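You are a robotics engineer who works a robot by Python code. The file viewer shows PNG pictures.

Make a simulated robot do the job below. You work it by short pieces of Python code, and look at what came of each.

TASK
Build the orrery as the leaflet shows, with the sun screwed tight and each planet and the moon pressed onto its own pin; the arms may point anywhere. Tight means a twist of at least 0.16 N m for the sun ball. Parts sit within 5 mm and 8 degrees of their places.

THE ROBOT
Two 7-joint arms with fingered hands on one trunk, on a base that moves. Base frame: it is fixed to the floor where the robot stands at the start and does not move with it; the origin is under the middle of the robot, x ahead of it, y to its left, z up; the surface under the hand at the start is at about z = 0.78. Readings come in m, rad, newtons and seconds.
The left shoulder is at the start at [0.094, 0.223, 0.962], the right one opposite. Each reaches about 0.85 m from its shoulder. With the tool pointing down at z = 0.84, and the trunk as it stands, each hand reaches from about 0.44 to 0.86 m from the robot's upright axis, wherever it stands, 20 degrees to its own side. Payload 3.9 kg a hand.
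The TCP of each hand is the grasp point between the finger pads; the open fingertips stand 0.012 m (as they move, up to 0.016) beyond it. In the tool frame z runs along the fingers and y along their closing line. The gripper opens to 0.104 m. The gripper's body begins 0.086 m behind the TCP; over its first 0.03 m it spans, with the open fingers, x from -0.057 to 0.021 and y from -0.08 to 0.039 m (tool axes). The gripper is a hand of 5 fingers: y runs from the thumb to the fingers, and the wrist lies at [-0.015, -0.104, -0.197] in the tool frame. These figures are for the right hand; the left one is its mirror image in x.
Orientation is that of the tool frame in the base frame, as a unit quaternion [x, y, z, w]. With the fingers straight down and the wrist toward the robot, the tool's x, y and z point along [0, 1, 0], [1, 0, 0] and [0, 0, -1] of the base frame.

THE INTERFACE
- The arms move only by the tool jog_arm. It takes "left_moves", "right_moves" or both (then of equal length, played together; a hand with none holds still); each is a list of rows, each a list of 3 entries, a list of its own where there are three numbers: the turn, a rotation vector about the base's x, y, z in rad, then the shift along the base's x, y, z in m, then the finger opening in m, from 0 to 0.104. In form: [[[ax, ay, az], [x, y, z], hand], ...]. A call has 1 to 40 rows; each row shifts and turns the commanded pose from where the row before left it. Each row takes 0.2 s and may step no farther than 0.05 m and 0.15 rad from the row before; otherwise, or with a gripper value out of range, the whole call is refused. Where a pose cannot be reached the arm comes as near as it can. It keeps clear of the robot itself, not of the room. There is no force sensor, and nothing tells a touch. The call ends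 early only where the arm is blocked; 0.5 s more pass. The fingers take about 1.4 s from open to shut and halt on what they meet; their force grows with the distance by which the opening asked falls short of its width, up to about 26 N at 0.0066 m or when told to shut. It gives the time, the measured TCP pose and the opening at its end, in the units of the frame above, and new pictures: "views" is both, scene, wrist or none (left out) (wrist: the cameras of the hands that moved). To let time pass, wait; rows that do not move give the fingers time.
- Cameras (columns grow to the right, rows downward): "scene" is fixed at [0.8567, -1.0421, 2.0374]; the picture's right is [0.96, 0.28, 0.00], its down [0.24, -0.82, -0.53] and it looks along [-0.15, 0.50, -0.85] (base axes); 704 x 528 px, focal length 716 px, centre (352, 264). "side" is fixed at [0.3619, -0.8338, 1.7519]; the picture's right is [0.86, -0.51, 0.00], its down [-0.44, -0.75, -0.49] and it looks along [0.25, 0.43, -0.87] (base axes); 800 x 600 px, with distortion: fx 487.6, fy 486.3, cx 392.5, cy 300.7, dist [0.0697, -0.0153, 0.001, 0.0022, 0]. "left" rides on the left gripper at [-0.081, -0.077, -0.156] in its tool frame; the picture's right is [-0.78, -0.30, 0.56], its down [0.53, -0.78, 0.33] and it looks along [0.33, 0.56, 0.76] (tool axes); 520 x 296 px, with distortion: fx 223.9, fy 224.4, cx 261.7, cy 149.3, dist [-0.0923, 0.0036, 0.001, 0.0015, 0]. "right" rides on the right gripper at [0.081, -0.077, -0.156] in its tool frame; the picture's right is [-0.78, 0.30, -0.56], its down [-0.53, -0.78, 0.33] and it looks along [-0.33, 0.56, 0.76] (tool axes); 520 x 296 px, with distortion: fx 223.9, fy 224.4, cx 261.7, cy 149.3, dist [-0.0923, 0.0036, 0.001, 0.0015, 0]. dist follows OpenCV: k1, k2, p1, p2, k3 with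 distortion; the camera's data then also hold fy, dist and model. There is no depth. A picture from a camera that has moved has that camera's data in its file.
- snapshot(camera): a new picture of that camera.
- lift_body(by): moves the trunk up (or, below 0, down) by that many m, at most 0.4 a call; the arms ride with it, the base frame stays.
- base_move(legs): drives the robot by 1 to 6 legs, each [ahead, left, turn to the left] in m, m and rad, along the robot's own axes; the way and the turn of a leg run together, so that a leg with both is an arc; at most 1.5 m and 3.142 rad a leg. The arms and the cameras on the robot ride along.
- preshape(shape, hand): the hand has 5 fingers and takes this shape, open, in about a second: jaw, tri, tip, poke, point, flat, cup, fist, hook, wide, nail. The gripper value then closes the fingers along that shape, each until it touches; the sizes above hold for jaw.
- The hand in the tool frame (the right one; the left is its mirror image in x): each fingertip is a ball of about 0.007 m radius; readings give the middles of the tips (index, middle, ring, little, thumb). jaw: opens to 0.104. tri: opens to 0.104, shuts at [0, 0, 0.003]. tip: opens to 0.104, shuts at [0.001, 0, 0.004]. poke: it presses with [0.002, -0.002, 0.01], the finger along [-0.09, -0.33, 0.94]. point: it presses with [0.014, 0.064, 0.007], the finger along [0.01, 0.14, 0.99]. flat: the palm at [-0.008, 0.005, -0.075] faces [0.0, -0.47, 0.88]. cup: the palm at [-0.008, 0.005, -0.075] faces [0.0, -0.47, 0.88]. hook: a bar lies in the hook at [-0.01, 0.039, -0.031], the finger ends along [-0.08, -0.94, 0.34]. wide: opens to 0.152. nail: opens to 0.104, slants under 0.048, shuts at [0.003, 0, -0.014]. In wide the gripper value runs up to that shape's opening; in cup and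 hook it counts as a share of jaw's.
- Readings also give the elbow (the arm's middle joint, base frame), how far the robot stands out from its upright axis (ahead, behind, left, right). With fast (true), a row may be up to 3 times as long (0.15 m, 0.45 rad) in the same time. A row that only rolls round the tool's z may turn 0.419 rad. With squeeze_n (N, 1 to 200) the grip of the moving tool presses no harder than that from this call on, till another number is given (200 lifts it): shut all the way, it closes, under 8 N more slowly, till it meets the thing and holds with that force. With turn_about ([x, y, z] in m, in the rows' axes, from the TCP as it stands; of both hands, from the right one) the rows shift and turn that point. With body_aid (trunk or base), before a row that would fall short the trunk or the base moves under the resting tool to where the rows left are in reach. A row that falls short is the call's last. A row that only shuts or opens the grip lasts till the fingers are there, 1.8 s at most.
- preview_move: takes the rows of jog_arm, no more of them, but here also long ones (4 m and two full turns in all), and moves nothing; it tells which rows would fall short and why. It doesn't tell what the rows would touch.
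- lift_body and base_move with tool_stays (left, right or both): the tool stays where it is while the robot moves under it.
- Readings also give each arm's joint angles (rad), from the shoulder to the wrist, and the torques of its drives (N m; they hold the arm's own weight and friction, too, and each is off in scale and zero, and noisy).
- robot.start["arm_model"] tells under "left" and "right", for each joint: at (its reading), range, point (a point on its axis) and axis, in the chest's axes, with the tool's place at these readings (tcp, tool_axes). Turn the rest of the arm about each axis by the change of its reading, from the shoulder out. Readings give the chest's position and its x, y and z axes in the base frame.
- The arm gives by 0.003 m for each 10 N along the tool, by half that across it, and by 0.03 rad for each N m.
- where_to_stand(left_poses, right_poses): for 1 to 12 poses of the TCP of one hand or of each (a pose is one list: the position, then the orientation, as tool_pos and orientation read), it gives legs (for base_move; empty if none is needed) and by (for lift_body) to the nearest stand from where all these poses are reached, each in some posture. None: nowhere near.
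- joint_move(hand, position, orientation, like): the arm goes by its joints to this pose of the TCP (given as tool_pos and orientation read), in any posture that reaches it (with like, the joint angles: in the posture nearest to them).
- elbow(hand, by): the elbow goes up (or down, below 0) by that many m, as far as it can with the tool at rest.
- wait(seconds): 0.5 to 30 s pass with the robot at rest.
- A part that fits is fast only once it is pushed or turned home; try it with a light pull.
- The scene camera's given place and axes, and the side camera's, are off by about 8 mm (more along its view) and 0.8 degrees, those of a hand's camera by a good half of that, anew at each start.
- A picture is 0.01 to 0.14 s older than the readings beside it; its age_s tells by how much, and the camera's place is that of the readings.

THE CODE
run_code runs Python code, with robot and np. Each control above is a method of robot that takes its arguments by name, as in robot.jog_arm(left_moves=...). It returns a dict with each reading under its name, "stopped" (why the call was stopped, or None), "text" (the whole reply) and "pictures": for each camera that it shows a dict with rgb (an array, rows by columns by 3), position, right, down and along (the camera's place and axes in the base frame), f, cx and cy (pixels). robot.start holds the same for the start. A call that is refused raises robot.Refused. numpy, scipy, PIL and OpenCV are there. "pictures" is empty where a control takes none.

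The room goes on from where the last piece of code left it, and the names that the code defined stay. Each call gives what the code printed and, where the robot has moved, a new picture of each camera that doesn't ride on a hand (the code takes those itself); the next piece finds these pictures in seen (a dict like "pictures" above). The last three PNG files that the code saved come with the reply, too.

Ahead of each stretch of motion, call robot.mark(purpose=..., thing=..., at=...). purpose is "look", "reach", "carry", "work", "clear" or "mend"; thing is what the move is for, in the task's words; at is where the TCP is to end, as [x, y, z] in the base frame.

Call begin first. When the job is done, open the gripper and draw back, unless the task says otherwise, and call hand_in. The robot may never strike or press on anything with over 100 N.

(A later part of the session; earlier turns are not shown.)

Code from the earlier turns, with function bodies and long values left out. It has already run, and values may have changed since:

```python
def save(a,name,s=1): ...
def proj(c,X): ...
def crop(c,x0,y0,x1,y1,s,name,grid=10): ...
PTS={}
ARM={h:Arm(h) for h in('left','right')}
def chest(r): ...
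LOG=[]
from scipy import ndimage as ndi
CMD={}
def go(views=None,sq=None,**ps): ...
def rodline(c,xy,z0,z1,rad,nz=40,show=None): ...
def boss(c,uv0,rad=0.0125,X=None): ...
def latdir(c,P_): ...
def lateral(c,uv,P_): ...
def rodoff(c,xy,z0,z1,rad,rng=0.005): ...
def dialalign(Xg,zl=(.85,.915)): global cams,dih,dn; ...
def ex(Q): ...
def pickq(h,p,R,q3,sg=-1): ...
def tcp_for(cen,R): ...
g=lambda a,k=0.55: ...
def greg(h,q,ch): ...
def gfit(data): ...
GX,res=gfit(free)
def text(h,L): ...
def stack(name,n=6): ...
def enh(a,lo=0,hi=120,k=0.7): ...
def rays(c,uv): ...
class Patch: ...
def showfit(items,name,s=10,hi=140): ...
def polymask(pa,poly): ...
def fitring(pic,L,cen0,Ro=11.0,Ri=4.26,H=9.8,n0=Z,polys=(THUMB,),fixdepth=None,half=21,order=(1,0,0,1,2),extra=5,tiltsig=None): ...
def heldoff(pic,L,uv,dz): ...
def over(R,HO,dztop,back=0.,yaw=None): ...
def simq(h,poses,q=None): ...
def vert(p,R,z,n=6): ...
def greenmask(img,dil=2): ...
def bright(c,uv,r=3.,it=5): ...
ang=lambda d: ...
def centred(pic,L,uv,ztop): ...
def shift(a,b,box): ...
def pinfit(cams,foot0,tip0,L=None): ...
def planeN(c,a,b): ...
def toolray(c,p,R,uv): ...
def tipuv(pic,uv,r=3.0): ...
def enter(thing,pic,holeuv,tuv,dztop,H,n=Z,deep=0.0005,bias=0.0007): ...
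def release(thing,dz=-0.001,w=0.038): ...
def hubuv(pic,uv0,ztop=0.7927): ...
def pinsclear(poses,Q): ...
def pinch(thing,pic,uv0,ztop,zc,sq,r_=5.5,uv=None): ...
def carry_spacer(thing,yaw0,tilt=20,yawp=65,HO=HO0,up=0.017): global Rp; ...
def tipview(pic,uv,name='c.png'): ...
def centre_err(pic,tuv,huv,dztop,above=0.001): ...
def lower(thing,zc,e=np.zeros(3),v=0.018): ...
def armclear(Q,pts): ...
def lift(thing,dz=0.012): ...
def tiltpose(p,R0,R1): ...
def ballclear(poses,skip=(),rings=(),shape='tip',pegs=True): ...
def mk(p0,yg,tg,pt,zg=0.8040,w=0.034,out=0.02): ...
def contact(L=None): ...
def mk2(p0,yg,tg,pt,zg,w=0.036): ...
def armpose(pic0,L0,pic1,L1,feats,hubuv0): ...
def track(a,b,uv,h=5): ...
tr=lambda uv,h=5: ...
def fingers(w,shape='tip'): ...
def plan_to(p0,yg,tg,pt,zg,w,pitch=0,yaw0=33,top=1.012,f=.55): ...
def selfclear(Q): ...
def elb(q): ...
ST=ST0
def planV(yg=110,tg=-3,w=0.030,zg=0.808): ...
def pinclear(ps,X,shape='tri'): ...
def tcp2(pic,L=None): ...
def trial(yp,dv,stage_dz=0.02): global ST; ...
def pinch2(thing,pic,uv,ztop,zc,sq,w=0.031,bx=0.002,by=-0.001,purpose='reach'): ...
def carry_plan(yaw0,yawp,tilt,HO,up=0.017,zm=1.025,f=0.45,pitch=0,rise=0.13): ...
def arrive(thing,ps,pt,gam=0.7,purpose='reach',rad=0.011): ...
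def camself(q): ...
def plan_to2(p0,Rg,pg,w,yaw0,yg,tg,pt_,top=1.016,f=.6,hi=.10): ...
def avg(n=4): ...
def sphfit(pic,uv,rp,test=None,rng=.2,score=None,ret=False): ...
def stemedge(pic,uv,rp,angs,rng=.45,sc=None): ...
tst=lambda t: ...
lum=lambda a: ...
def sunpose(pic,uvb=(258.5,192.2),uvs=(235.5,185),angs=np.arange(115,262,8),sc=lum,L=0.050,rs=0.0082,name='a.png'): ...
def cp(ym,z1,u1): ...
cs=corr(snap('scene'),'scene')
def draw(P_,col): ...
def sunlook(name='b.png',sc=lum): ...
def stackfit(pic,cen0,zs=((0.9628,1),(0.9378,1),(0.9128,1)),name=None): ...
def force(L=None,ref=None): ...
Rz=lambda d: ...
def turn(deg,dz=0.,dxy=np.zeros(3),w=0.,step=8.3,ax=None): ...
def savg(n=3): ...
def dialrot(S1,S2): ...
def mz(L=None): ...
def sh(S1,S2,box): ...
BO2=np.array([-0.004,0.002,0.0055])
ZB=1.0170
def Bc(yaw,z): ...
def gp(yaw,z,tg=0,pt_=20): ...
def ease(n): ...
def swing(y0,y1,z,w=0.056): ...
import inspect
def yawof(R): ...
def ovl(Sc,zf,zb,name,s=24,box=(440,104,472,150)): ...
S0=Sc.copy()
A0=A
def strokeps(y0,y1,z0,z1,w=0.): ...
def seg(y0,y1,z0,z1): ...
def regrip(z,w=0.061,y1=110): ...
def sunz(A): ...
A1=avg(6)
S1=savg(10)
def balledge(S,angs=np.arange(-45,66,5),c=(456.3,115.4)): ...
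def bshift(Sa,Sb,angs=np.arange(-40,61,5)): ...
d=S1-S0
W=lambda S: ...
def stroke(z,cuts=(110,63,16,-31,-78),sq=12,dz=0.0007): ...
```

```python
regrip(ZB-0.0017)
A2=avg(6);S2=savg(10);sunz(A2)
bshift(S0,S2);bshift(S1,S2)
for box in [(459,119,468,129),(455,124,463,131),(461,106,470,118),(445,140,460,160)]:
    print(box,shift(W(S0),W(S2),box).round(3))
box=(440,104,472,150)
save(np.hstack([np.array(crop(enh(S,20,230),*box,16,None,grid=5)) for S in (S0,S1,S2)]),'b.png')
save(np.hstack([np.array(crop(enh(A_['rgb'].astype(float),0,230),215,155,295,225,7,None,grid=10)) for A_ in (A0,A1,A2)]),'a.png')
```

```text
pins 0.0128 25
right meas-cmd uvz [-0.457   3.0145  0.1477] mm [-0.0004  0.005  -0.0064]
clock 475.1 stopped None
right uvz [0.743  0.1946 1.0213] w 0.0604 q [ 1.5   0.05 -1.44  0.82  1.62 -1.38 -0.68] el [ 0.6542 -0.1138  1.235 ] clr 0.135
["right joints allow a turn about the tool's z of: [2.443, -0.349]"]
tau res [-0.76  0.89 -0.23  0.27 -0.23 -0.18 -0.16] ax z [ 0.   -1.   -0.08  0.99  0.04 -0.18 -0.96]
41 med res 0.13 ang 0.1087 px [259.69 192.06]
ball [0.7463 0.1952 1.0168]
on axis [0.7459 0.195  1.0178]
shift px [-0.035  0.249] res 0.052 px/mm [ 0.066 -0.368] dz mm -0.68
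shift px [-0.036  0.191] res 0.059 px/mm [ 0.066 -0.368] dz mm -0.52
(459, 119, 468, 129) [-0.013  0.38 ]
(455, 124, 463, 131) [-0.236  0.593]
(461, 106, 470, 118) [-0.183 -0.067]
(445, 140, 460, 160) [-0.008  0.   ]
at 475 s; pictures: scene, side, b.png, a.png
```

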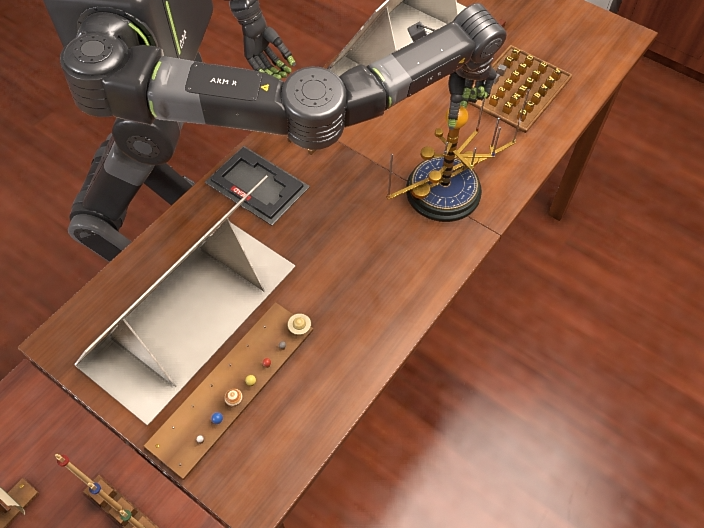

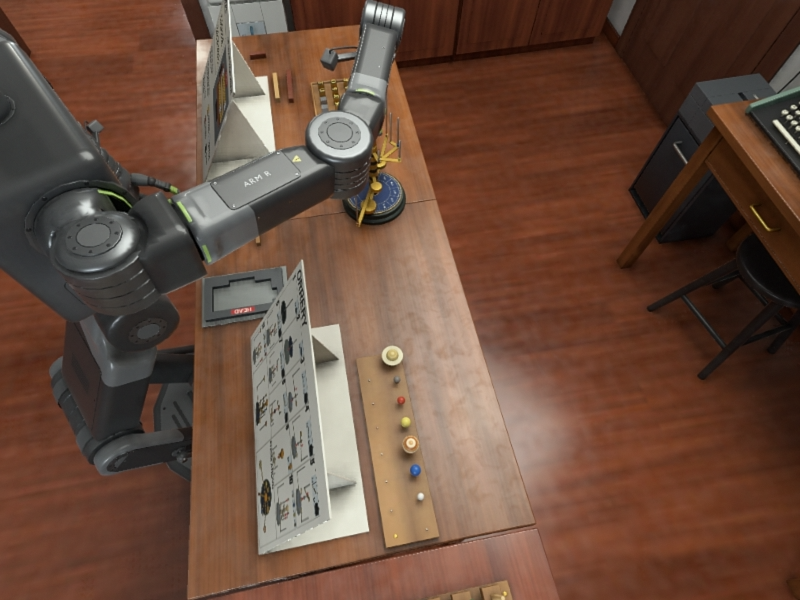

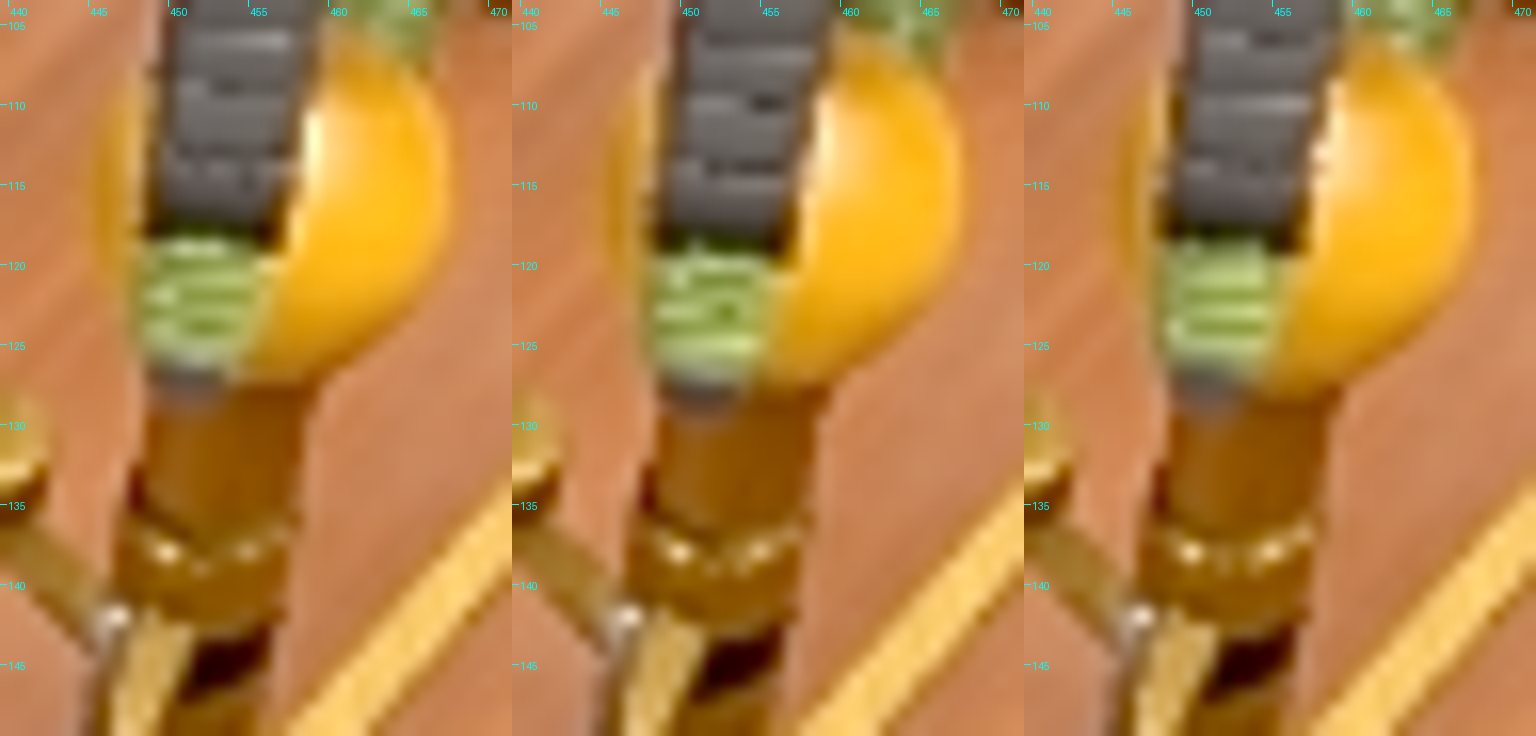

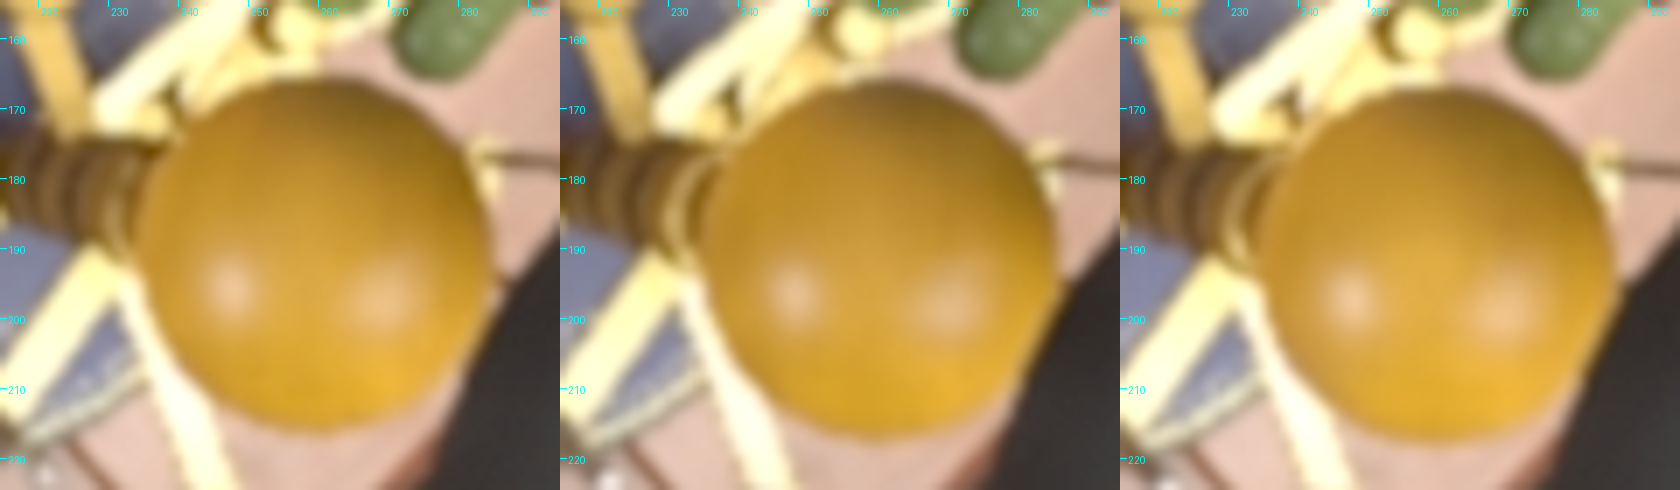

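```python
def wrench(L=None):
    L=L or ST;d=text('right',L)-res[-1];t,R,pts,ax=ARM['right'].fk(np.array(L['right_joint angles']),chest(L))
    c=np.r_[PTS['ptop'][:2],1.015];J=np.r_[np.cross(ax,c-pts).T,ax.T];w=np.array([1,1,1,1.5,4,6,14]);A=J.T
    reg=np.diag([.05,.05,.02,4,4,.2]);x=np.linalg.lstsq(np.vstack([-A*w[:,None],reg]),np.r_[d*w,np.zeros(6)],rcond=None)[0];return x
for L in LOG[-13:]:
    x=wrench(L);print(round(L['clock'],1),L['right_width'],x.round(2))
```

```text
436.9 0.0323 [-2.99 -0.74  2.59  0.02  0.04 -0.28]
442.8 0.0607 [ 0.1   0.97  0.3   0.07  0.06 -0.14]
444.6 0.0363 [-0.22  0.7   0.75 -0.01  0.01 -0.23]
446.5 0.0353 [ 1.64 -0.11  0.14 -0.07 -0.01 -0.2 ]
448.3 0.0338 [ 0.57 -2.23  0.5  -0.04 -0.05 -0.2 ]
450.1 0.0348 [-2.38 -3.4   2.06 -0.03 -0.02 -0.21]
452.0 0.0354 [-2.34 -1.71  2.4  -0.04 -0.01 -0.25]
458.6 0.0603 [-0.07  0.78  1.23 -0.02  0.04 -0.18]
462.4 0.0355 [ 0.17  1.14 -2.54 -0.01  0.   -0.21]
464.2 0.0343 [ 0.62 -0.45 -2.62 -0.06  0.01 -0.18]
465.9 0.034 [-1.11 -1.93 -0.33 -0.01  0.01 -0.18]
467.7 0.034 [-2.78 -2.25 -1.56 -0.05 -0.01 -0.22]
475.1 0.0604 [-0.1   1.04  1.1  -0.01  0.02 -0.15]
at 475 s; pictures: none, as the robot has not moved
```

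```python
def stroke2(z,cuts,sq=12,first=True,thr=-0.08):
    p,R,_=CMD['right']
    robot.mark(purpose='work',thing='sun ball (screw tight)',at=[float(x) for x in gp(cuts[-1],z)[0]])
    f=[(p,R,0.0)] if first else []
    for y0,y1 in zip(cuts,cuts[1:]):
        z0=(p+R@BO2)[2] if f else z
        r=go(right=f+strokeps(y0,y1,z0,z),sq=sq);f=[];x=wrench();a=dialrot(S0,savg());print('yaw',y1,'W',x.round(2),'dial',a)
        if abs(a[0])>1.5 or x[5]>thr: return y1
ZS=ZB-0.004
yy=stroke2(ZS,(110,78,47,16,-15,-47,-78));print(yy)
```

```text
right meas-cmd uvz [-0.0461  1.9408  1.2477] mm [ 0.0013  0.0038 -0.0036]
clock 478.0 stopped None
right uvz [0.7429 0.1956 1.0201] w 0.0337 q [ 1.5   0.11 -1.48  0.96  1.48 -1.3  -0.02] el [ 0.6625 -0.13    1.2346] clr 0.137
["right joints allow a turn about the tool's z of: [1.745, -0.524]"]
yaw 78 W [-0.51  2.7   2.8   0.04  0.03 -0.18] dial (0.0, 1.0)
right meas-cmd uvz [0.9668 0.7396 1.6477] mm [ 0.0093  0.0065 -0.0029]
clock 479.3 stopped None
right uvz [0.7447 0.1961 1.0205] w 0.033 q [ 1.54  0.13 -1.54  1.04  1.37 -1.32  0.61] el [ 0.6637 -0.1344  1.243 ] clr 0.140
["right joints allow a turn about the tool's z of: [1.047, -1.047]"]
yaw 47 W [ 1.19  1.73  3.97  0.02  0.03 -0.15] dial (0.0, 1.0)
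right meas-cmd uvz [1.4253 1.5914 0.5477] mm [ 0.0026  0.0002 -0.0048]
clock 480.7 stopped None
right uvz [0.7467 0.1979 1.0194] w 0.0351 q [ 1.54  0.09 -1.58  1.04  1.28 -1.43  1.19] el [ 0.6628 -0.1256  1.2495] clr 0.147
["right joints allow a turn about the tool's z of: [0.698, -1.571]"]
yaw 16 W [ 1.3  -0.91  2.74 -0.09 -0.04 -0.23] dial (0.0, 1.0)
right meas-cmd uvz [0.9987 1.3113 0.9477] mm [-0.0038 -0.0048  0.001 ]
clock 481.9 stopped None
right uvz [0.7481 0.1975 1.0198] w 0.0348 q [ 1.53  0.04 -1.56  0.98  1.23 -1.59  1.69] el [ 0.6514 -0.1091  1.2461] clr 0.146
["right joints allow a turn about the tool's z of: [0.524, -2.269]"]
yaw -15 W [ 1.47 -1.27  3.65 -0.06 -0.04 -0.2 ] dial (-0.0, 0.99)
right meas-cmd uvz [ 1.2068 -0.0129  1.0477] mm [ 0.0032 -0.0058 -0.0033]
clock 483.3 stopped None
right uvz [0.7499 0.1948 1.0199] w 0.0348 q [ 1.53 -0.03 -1.55  0.86  1.28 -1.73  2.19] el [ 0.6437 -0.0874  1.2472] clr 0.144
["right joints allow a turn about the tool's z of: [0.349, -3.142]"]
yaw -47 W [-0.05 -1.56  3.79 -0.04 -0.02 -0.26] dial (-0.0, 0.99)
right meas-cmd uvz [-0.4679  0.321  -0.5523] mm [-0.0023 -0.0085 -0.0014]
clock 484.8 stopped None
right uvz [0.7489 0.1931 1.0183] w 0.033 q [ 1.51 -0.12 -1.49  0.68  1.31 -1.83  2.63] el [ 0.6235 -0.067   1.2461] clr 0.146
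["right joints allow a turn about the tool's z of: [0.175, -2.443]"]
yaw -78 W [ 0.14 -1.64  3.87 -0.07 -0.06 -0.26] dial (-0.0, 0.99)
None
at 485 s; pictures: scene, side
```

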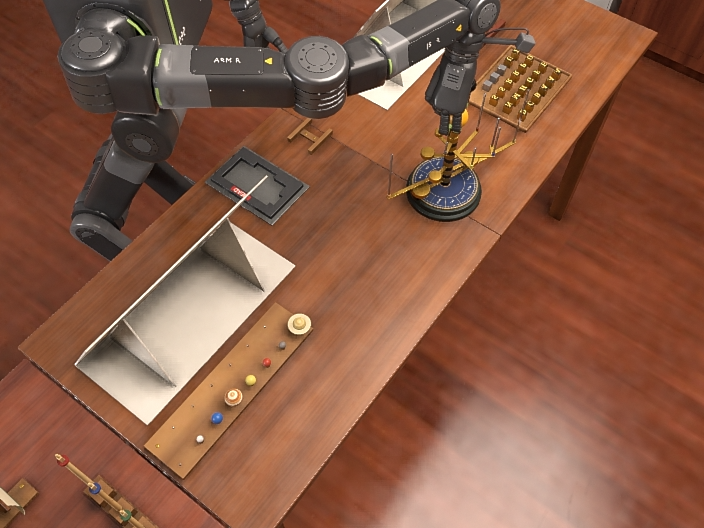

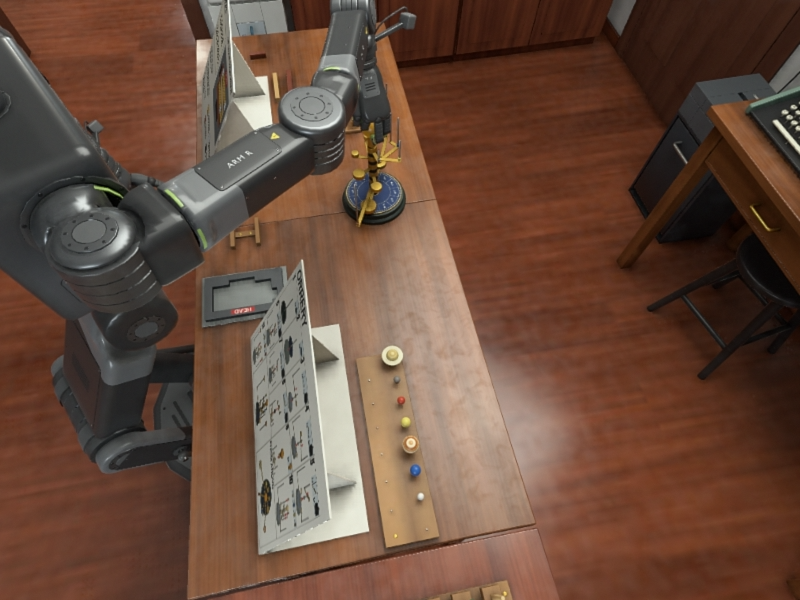

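```python
regrip(ZB-0.0025)
A3=avg(6);S3=savg(10);sunz(A3)
bshift(S0,S3);bshift(S2,S3)
for box in [(459,119,468,129),(455,124,463,131),(461,106,470,118),(445,140,460,160)]:
    print(box,shift(W(S0),W(S3),box).round(3))
box=(440,104,472,150)
save(np.hstack([np.array(crop(enh(S,20,230),*box,16,None,grid=5)) for S in (S1,S2,S3)]),'b.png')
save(np.hstack([np.array(crop(enh(A_['rgb'].astype(float),0,230),215,155,295,225,7,None,grid=10)) for A_ in (A1,A2,A3)]),'a.png')
```

```text
pins 0.0107 25
right meas-cmd uvz [-0.824   2.5614 -0.9523] mm [-0.0015  0.0022 -0.0081]
clock 491.4 stopped None
right uvz [0.7426 0.1942 1.0194] w 0.0605 q [ 1.47  0.05 -1.4   0.82  1.57 -1.38 -0.68] el [ 0.6533 -0.112   1.229 ] clr 0.134
["right joints allow a turn about the tool's z of: [2.443, -0.349]"]
tau res [-0.73  0.05 -0.51 -0.03 -0.15 -0.26 -0.23] ax z [ 0.   -0.99 -0.1   0.98  0.04 -0.18 -0.96]
41 med res 0.17 ang 0.1092 px [260.16 191.71]
ball [0.7458 0.1955 1.0151]
on axis [0.7456 0.1954 1.0155]
shift px [-0.059  0.427] res 0.058 px/mm [ 0.066 -0.368] dz mm -1.16
shift px [-0.023  0.178] res 0.044 px/mm [ 0.066 -0.368] dz mm -0.48
(459, 119, 468, 129) [0.106 0.409]
(455, 124, 463, 131) [-0.369  0.833]
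(461, 106, 470, 118) [-0.196  0.511]
(445, 140, 460, 160) [-0.016 -0.005]
at 491 s; pictures: scene, side, b.png, a.png
```

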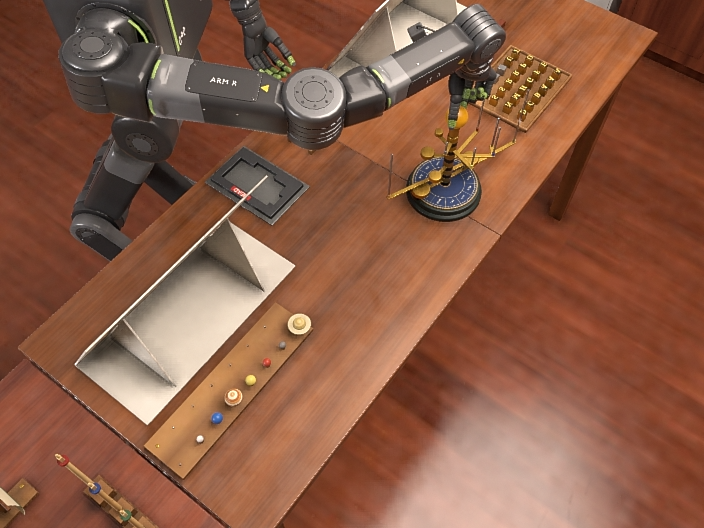

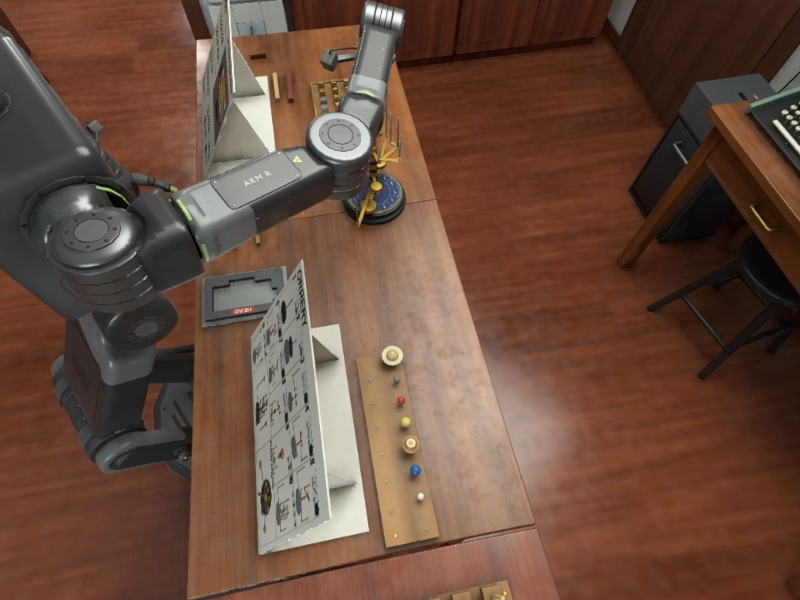

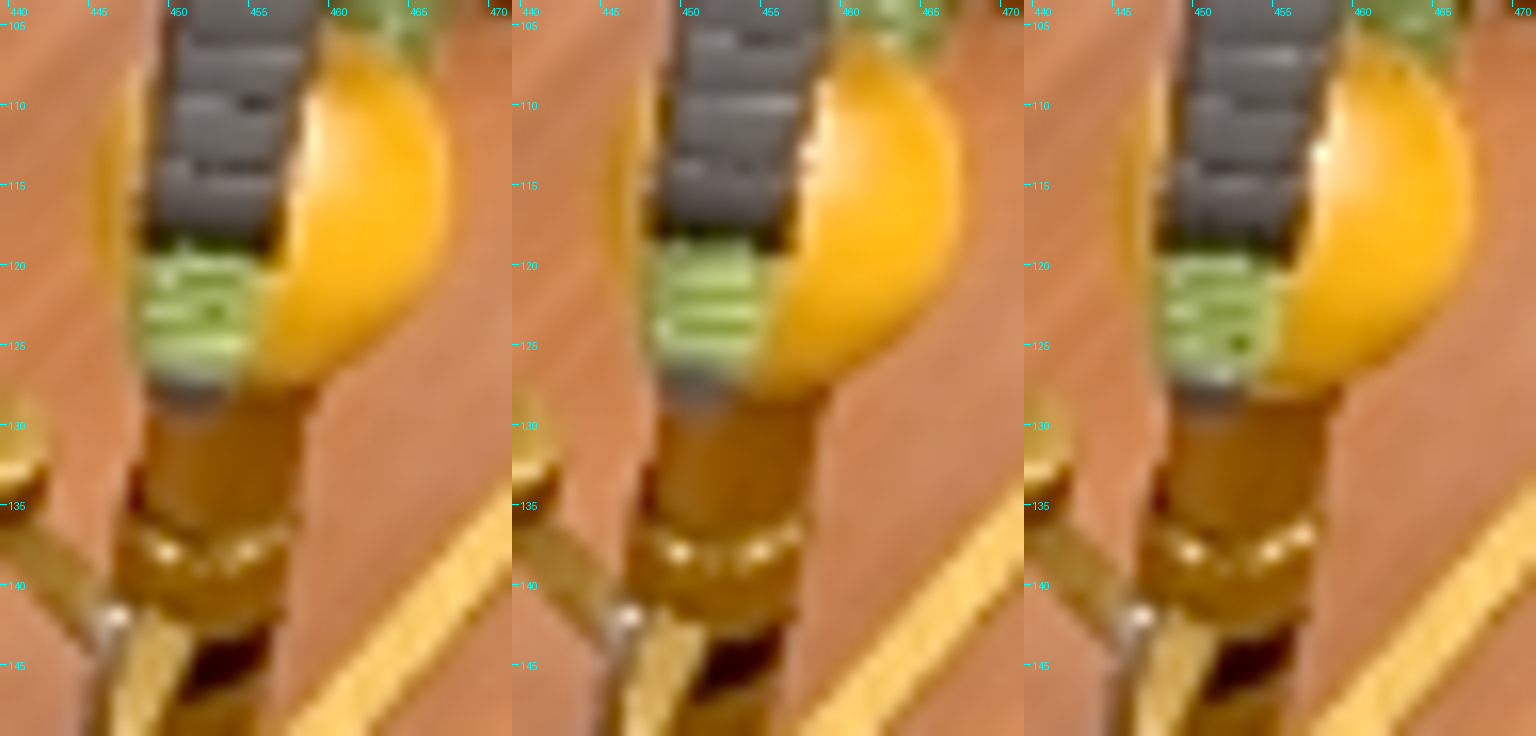

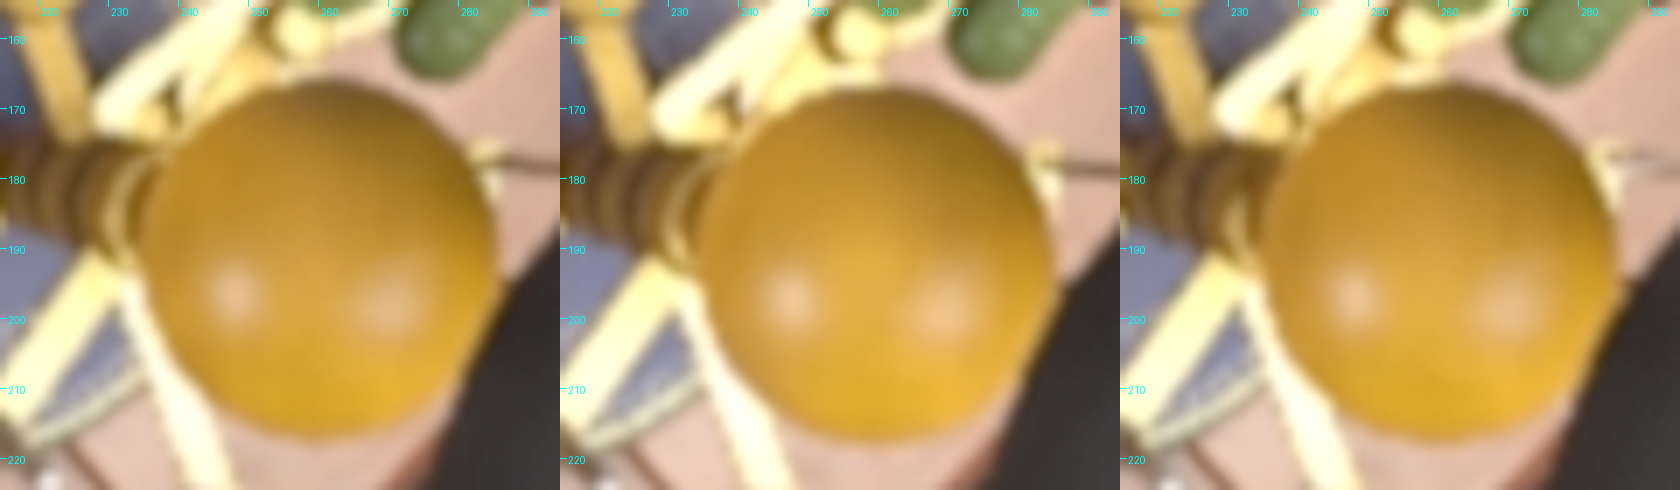

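```python
ZS=ZB-0.0047
yy=stroke2(ZS,(110,72,34,-4,-41,-78));print(yy)
```

```text
right meas-cmd uvz [-0.3753  2.3213  0.8477] mm [ 0.0038  0.0057 -0.0079]
clock 494.4 stopped None
right uvz [0.7427 0.1963 1.019 ] w 0.0328 q [ 1.49  0.12 -1.48  0.98  1.43 -1.3   0.1 ] el [ 0.6647 -0.1317  1.2343] clr 0.138
["right joints allow a turn about the tool's z of: [1.571, -0.698]"]
yaw 72 W [ 0.7   2.63  2.52  0.02  0.07 -0.11] dial (-0.0, 0.99)
right meas-cmd uvz [0.3583 1.4884 0.6477] mm [ 0.0071  0.0007 -0.0103]
clock 495.9 stopped None
right uvz [0.7446 0.1974 1.0188] w 0.032 q [ 1.52  0.12 -1.56  1.04  1.31 -1.35  0.86] el [ 0.6632 -0.134   1.2469] clr 0.147
["right joints allow a turn about the tool's z of: [0.873, -1.222]"]
yaw 34 W [ 0.98  0.63  4.42 -0.04 -0.01 -0.17] dial (-0.0, 0.99)
right meas-cmd uvz [1.6052 1.8495 0.0477] mm [ 0.0047 -0.008  -0.0039]
clock 497.4 stopped None
right uvz [0.748  0.1982 1.0182] w 0.0329 q [ 1.54  0.06 -1.59  1.02  1.25 -1.52  1.53] el [ 0.6542 -0.1152  1.2483] clr 0.149
["right joints allow a turn about the tool's z of: [0.524, -2.094]"]
yaw -4 W [ 1.77 -0.23  3.35 -0.05 -0.03 -0.18] dial (-0.0, 0.99)
right meas-cmd uvz [1.4018 1.5594 0.6477] mm [-0.0016 -0.006  -0.0058]
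clock 499.0 stopped None
right uvz [0.7499 0.1967 1.0188] w 0.0324 q [ 1.53 -0.02 -1.57  0.88  1.28 -1.7   2.1 ] el [ 0.6424 -0.0915  1.2514] clr 0.148
["right joints allow a turn about the tool's z of: [0.349, -2.967]"]
yaw -41 W [ 0.22 -2.46  3.32 -0.04 -0.01 -0.2 ] dial (-0.0, 0.99)
right meas-cmd uvz [-0.143   0.0137 -0.1523] mm [-0.0035 -0.0044 -0.0027]
clock 500.6 stopped None
right uvz [0.7493 0.1928 1.018 ] w 0.0323 q [ 1.5  -0.12 -1.48  0.67  1.3  -1.84  2.62] el [ 0.6219 -0.0628  1.2434] clr 0.145
["right joints allow a turn about the tool's z of: [0.175, -2.443]"]
yaw -78 W [-0.91 -1.31  1.12 -0.06 -0.02 -0.2 ] dial (-0.0, 0.99)
None
at 501 s; pictures: scene, side
```

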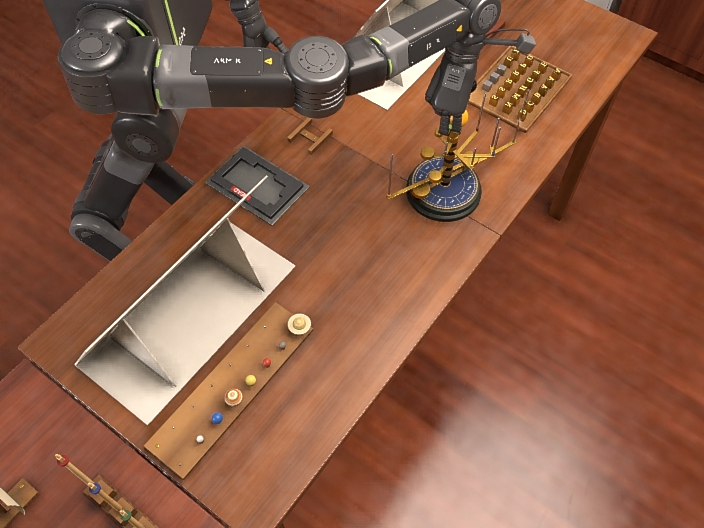

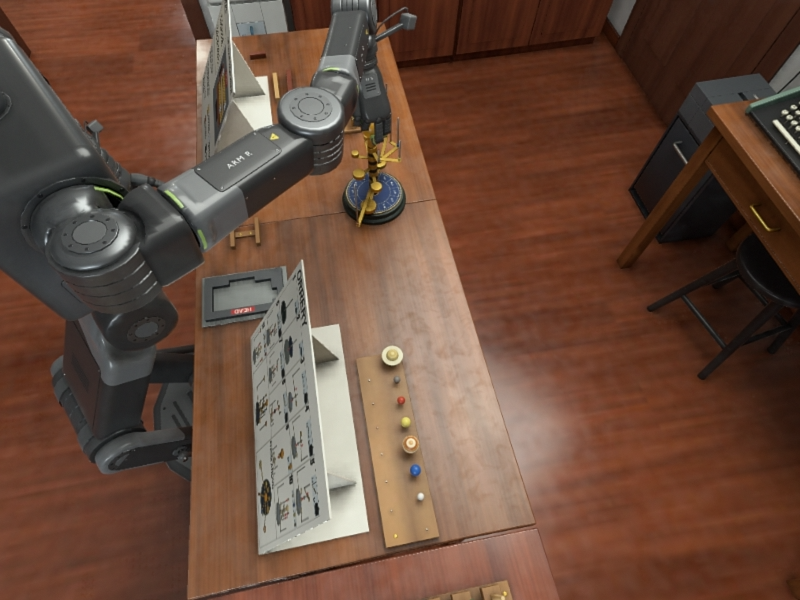

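```python
regrip(ZB-0.003)
A4=avg(6);S4=savg(10);sunz(A4)
bshift(S0,S4);bshift(S3,S4);bshift(S2,S4)
for box in [(459,119,468,129),(455,124,463,131),(461,106,470,118),(445,140,460,160)]:
    print(box,shift(W(S0),W(S4),box).round(3))
box=(440,104,472,150)
save(np.hstack([np.array(crop(enh(S,20,230),*box,16,None,grid=5)) for S in (S2,S3,S4)]),'b.png')
save(np.hstack([np.array(crop(enh(A_['rgb'].astype(float),0,230),215,155,295,225,7,None,grid=10)) for A_ in (A2,A3,A4)]),'a.png')
```

```text
pins 0.0101 25
right meas-cmd uvz [ 0.7144  1.845  -0.4523] mm [ 0.0019  0.0045 -0.0021]
clock 507.1 stopped None
right uvz [0.7441 0.1935 1.0194] w 0.061 q [ 1.49  0.05 -1.44  0.82  1.62 -1.38 -0.68] el [ 0.6557 -0.1136  1.2334] clr 0.134
["right joints allow a turn about the tool's z of: [2.443, -0.349]"]
tau res [-1.08 -0.03 -0.15  0.43 -0.3  -0.16 -0.15] ax z [ 0.   -1.   -0.08  0.99  0.04 -0.19 -0.96]
41 med res 0.12 ang 0.1092 px [260.1  191.18]
ball [0.7464 0.1951 1.0141]
on axis [0.746  0.1948 1.0152]
shift px [-0.121  0.545] res 0.088 px/mm [ 0.066 -0.368] dz mm -1.48
shift px [-0.062  0.117] res 0.06 px/mm [ 0.066 -0.368] dz mm -0.32
shift px [-0.086  0.296] res 0.083 px/mm [ 0.066 -0.368] dz mm -0.8
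(459, 119, 468, 129) [-0.058  0.672]
(455, 124, 463, 131) [-0.256  0.95 ]
(461, 106, 470, 118) [-0.231  0.645]
(445, 140, 460, 160) [-0.024 -0.012]
at 507 s; pictures: scene, side, b.png, a.png
```

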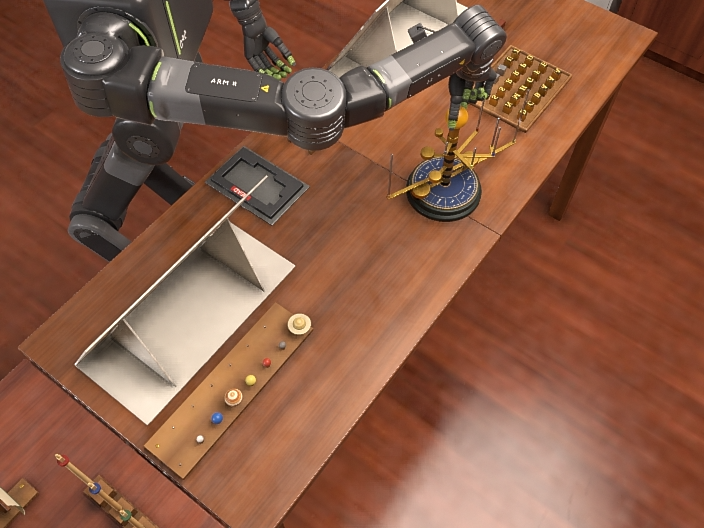

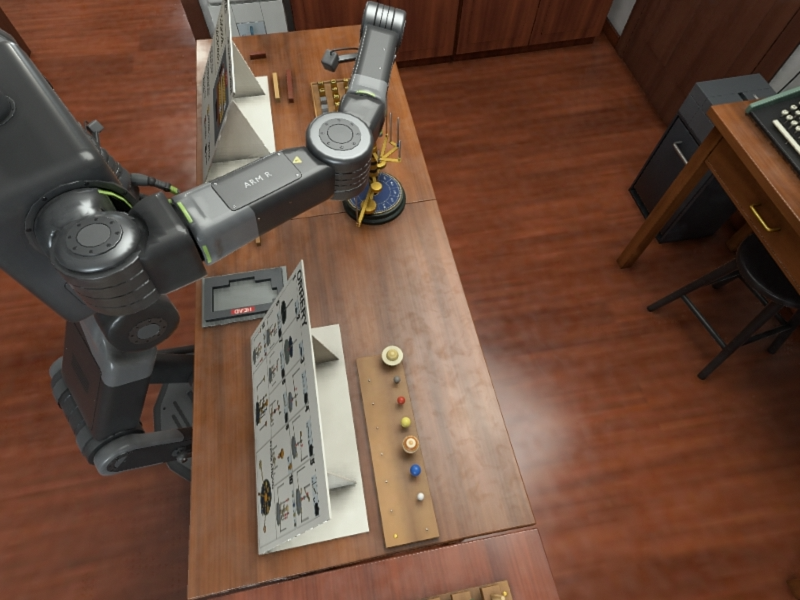

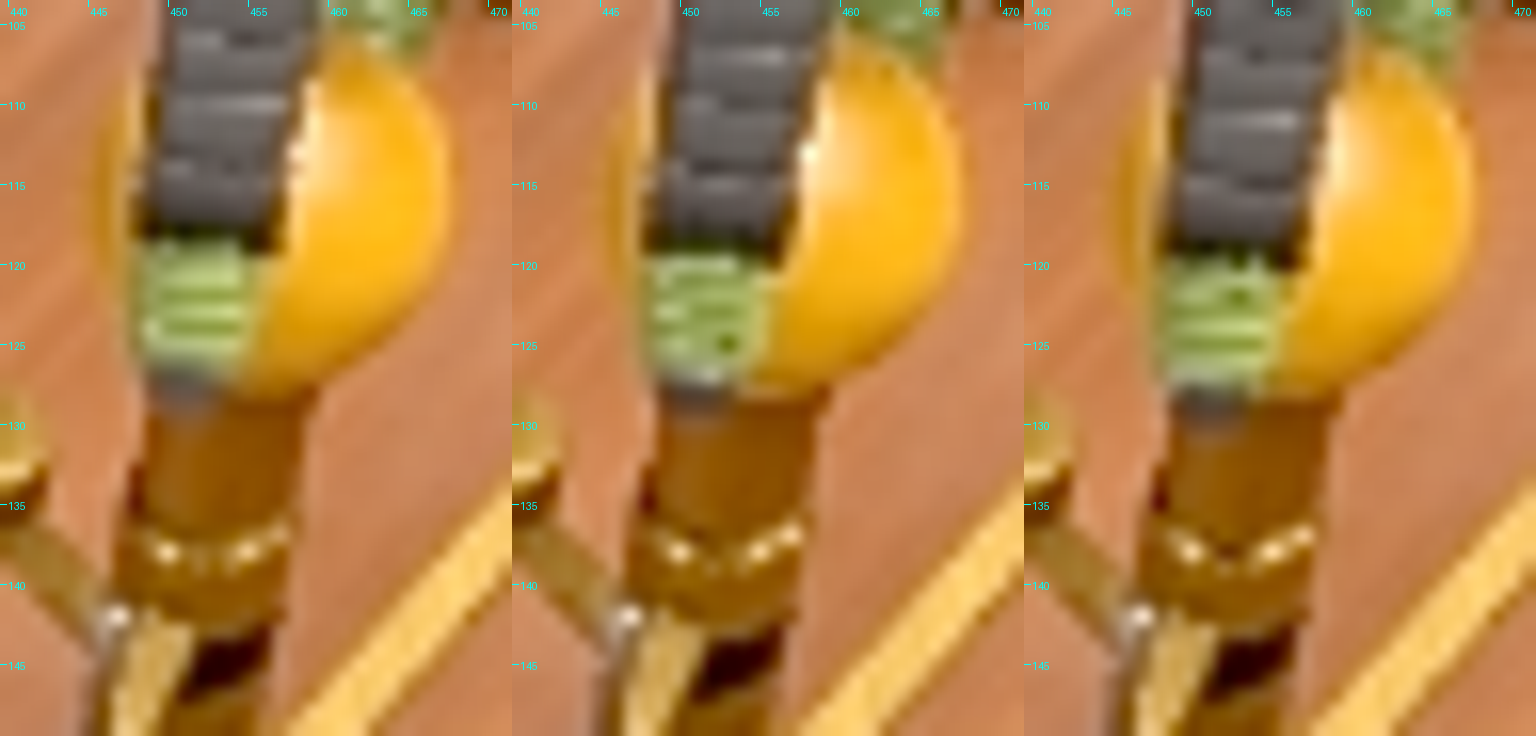

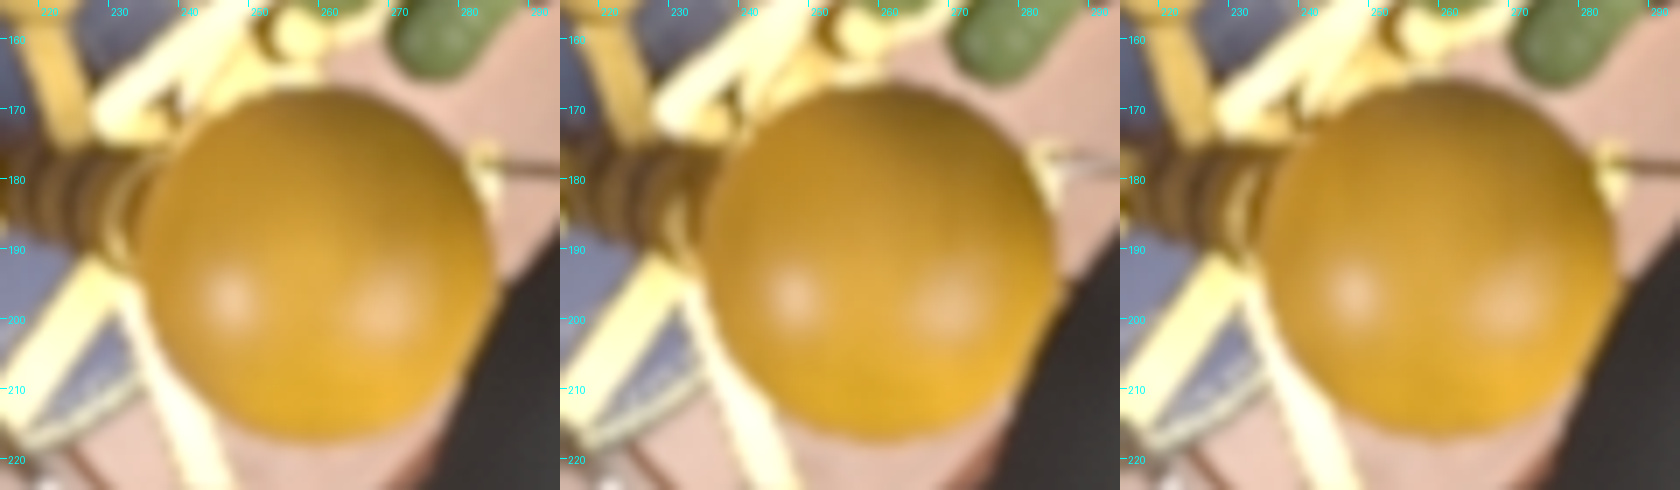

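```python
ZS=ZB-0.0052
yy=stroke2(ZS,(110,72,34,-4,-41,-78));print(yy)
```

```text
right meas-cmd uvz [0.6317 3.6464 0.7477] mm [ 0.0043  0.0002 -0.0044]
clock 510.1 stopped None
right uvz [0.7437 0.1977 1.0184] w 0.0332 q [ 1.52  0.12 -1.51  0.99  1.47 -1.28  0.11] el [ 0.6658 -0.1342  1.2369] clr 0.137
["right joints allow a turn about the tool's z of: [1.571, -0.698]"]
yaw 72 W [ 0.93  2.21  2.28  0.06  0.06 -0.15] dial (-0.0, 0.99)
right meas-cmd uvz [ 1.1696  1.8906 -0.1523] mm [ 0.0043 -0.0026 -0.0083]
clock 511.8 stopped None
right uvz [0.7454 0.1978 1.0175] w 0.0322 q [ 1.53  0.12 -1.57  1.05  1.31 -1.35  0.87] el [ 0.6639 -0.1315  1.2458] clr 0.145
["right joints allow a turn about the tool's z of: [0.873, -1.222]"]
yaw 34 W [ 2.99  0.75  2.36 -0.01 -0.01 -0.15] dial (-0.0, 0.99)
right meas-cmd uvz [1.615  0.3629 0.9477] mm [ 0.003  -0.0043 -0.0019]
clock 513.3 stopped None
right uvz [0.7481 0.1967 1.0186] w 0.0322 q [ 1.54  0.06 -1.58  1.01  1.25 -1.52  1.53] el [ 0.6558 -0.1178  1.2492] clr 0.147
["right joints allow a turn about the tool's z of: [0.524, -2.094]"]
yaw -4 W [ 2.13 -1.01  2.66 -0.09 -0.07 -0.18] dial (-0.0, 0.99)
right meas-cmd uvz [0.8557 0.7217 0.1477] mm [-0.0029 -0.004  -0.0074]
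clock 515.0 stopped None
right uvz [0.7493 0.1959 1.0178] w 0.0323 q [ 1.51 -0.03 -1.53  0.87  1.24 -1.72  2.09] el [ 0.6409 -0.0895  1.2417] clr 0.142
["right joints allow a turn about the tool's z of: [0.349, -2.967]"]
yaw -41 W [-1.57 -4.43  3.07 -0.09 -0.01 -0.23] dial (-0.0, 0.99)
right meas-cmd uvz [-0.4855  0.9532  0.4477] mm [-0.0068 -0.0074 -0.0031]
clock 516.5 stopped None
right uvz [0.7489 0.1937 1.0181] w 0.0318 q [ 1.49 -0.12 -1.46  0.67  1.27 -1.84  2.63] el [ 0.6233 -0.0663  1.2386] clr 0.145
["right joints allow a turn about the tool's z of: [0.175, -2.443]"]
yaw -78 W [-1.5  -2.44  3.43 -0.02 -0.01 -0.16] dial (-0.0, 0.99)
None
at 516 s; pictures: scene, side
```

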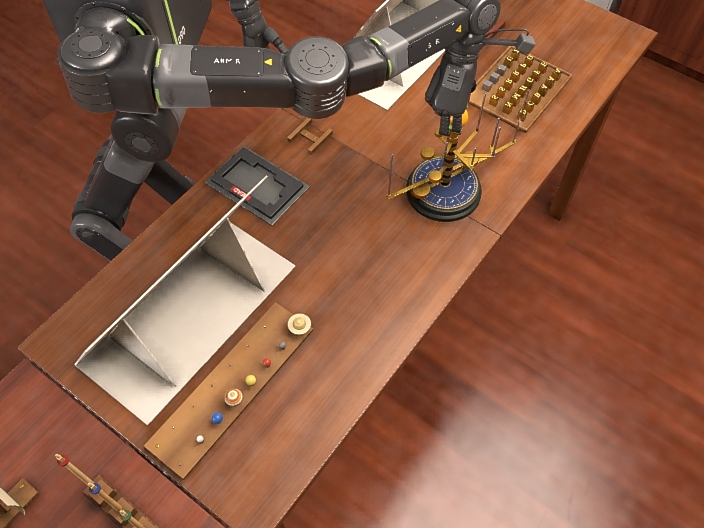

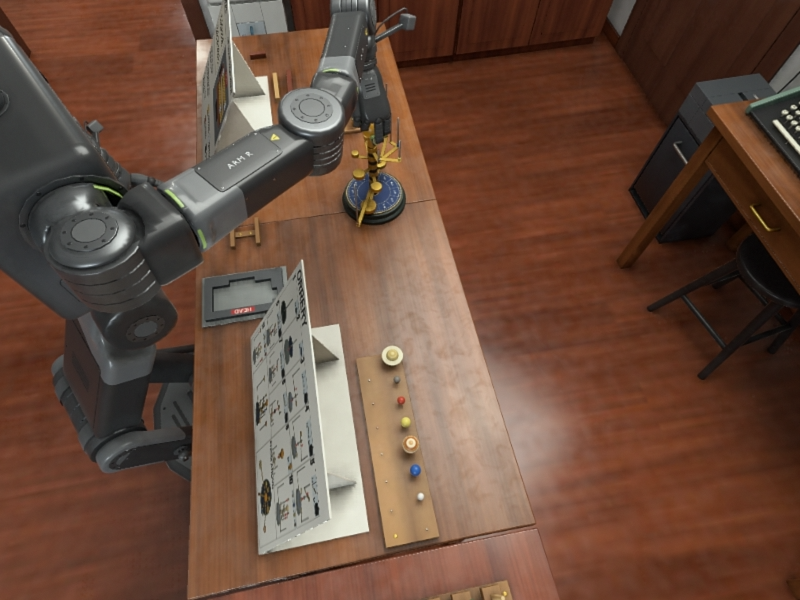

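```python
regrip(ZB-0.0035)
A5=avg(6);S5=savg(10);sunz(A5)
bshift(S0,S5);bshift(S4,S5);bshift(S3,S5)
for box in [(459,119,468,129),(455,124,463,131),(461,106,470,118),(445,140,460,160)]:
    print(box,shift(W(S0),W(S5),box).round(3),shift(W(S4),W(S5),box).round(3))
box=(440,104,472,150)
save(np.hstack([np.array(crop(enh(S,20,230),*box,16,None,grid=5)) for S in (S3,S4,S5)]),'b.png')
save(np.hstack([np.array(crop(enh(A_['rgb'].astype(float),0,230),215,155,295,225,7,None,grid=10)) for A_ in (A3,A4,A5)]),'a.png')
```

```text
pins 0.0096 25
right meas-cmd uvz [-0.78    0.9809 -1.4523] mm [-0.0004  0.005  -0.0064]
clock 523.2 stopped None
right uvz [0.7426 0.1926 1.0179] w 0.0607 q [ 1.48  0.05 -1.43  0.82  1.59 -1.37 -0.68] el [ 0.6557 -0.1141  1.232 ] clr 0.136
["right joints allow a turn about the tool's z of: [2.443, -0.349]"]
tau res [-0.23  0.97 -0.    0.31 -0.14 -0.17 -0.16] ax z [ 0.   -1.   -0.1   0.99  0.03 -0.18 -0.96]
41 med res 0.18 ang 0.1096 px [260.85 191.71]
ball [0.7472 0.1949 1.0149]
on axis [0.7464 0.1943 1.0171]
shift px [-0.13   0.629] res 0.065 px/mm [ 0.066 -0.368] dz mm -1.71
shift px [-0.009  0.085] res 0.083 px/mm [ 0.066 -0.368] dz mm -0.23
shift px [-0.072  0.202] res 0.057 px/mm [ 0.066 -0.368] dz mm -0.55
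(459, 119, 468, 129) [0.159 0.499] [ 0.187 -0.14 ]
(455, 124, 463, 131) [-0.362  0.825] [-0.15  -0.077]
(461, 106, 470, 118) [-0.126  0.824] [0.064 0.508]
(445, 140, 460, 160) [-0.009 -0.007] [0.015 0.004]
at 523 s; pictures: scene, side, b.png, a.png
```

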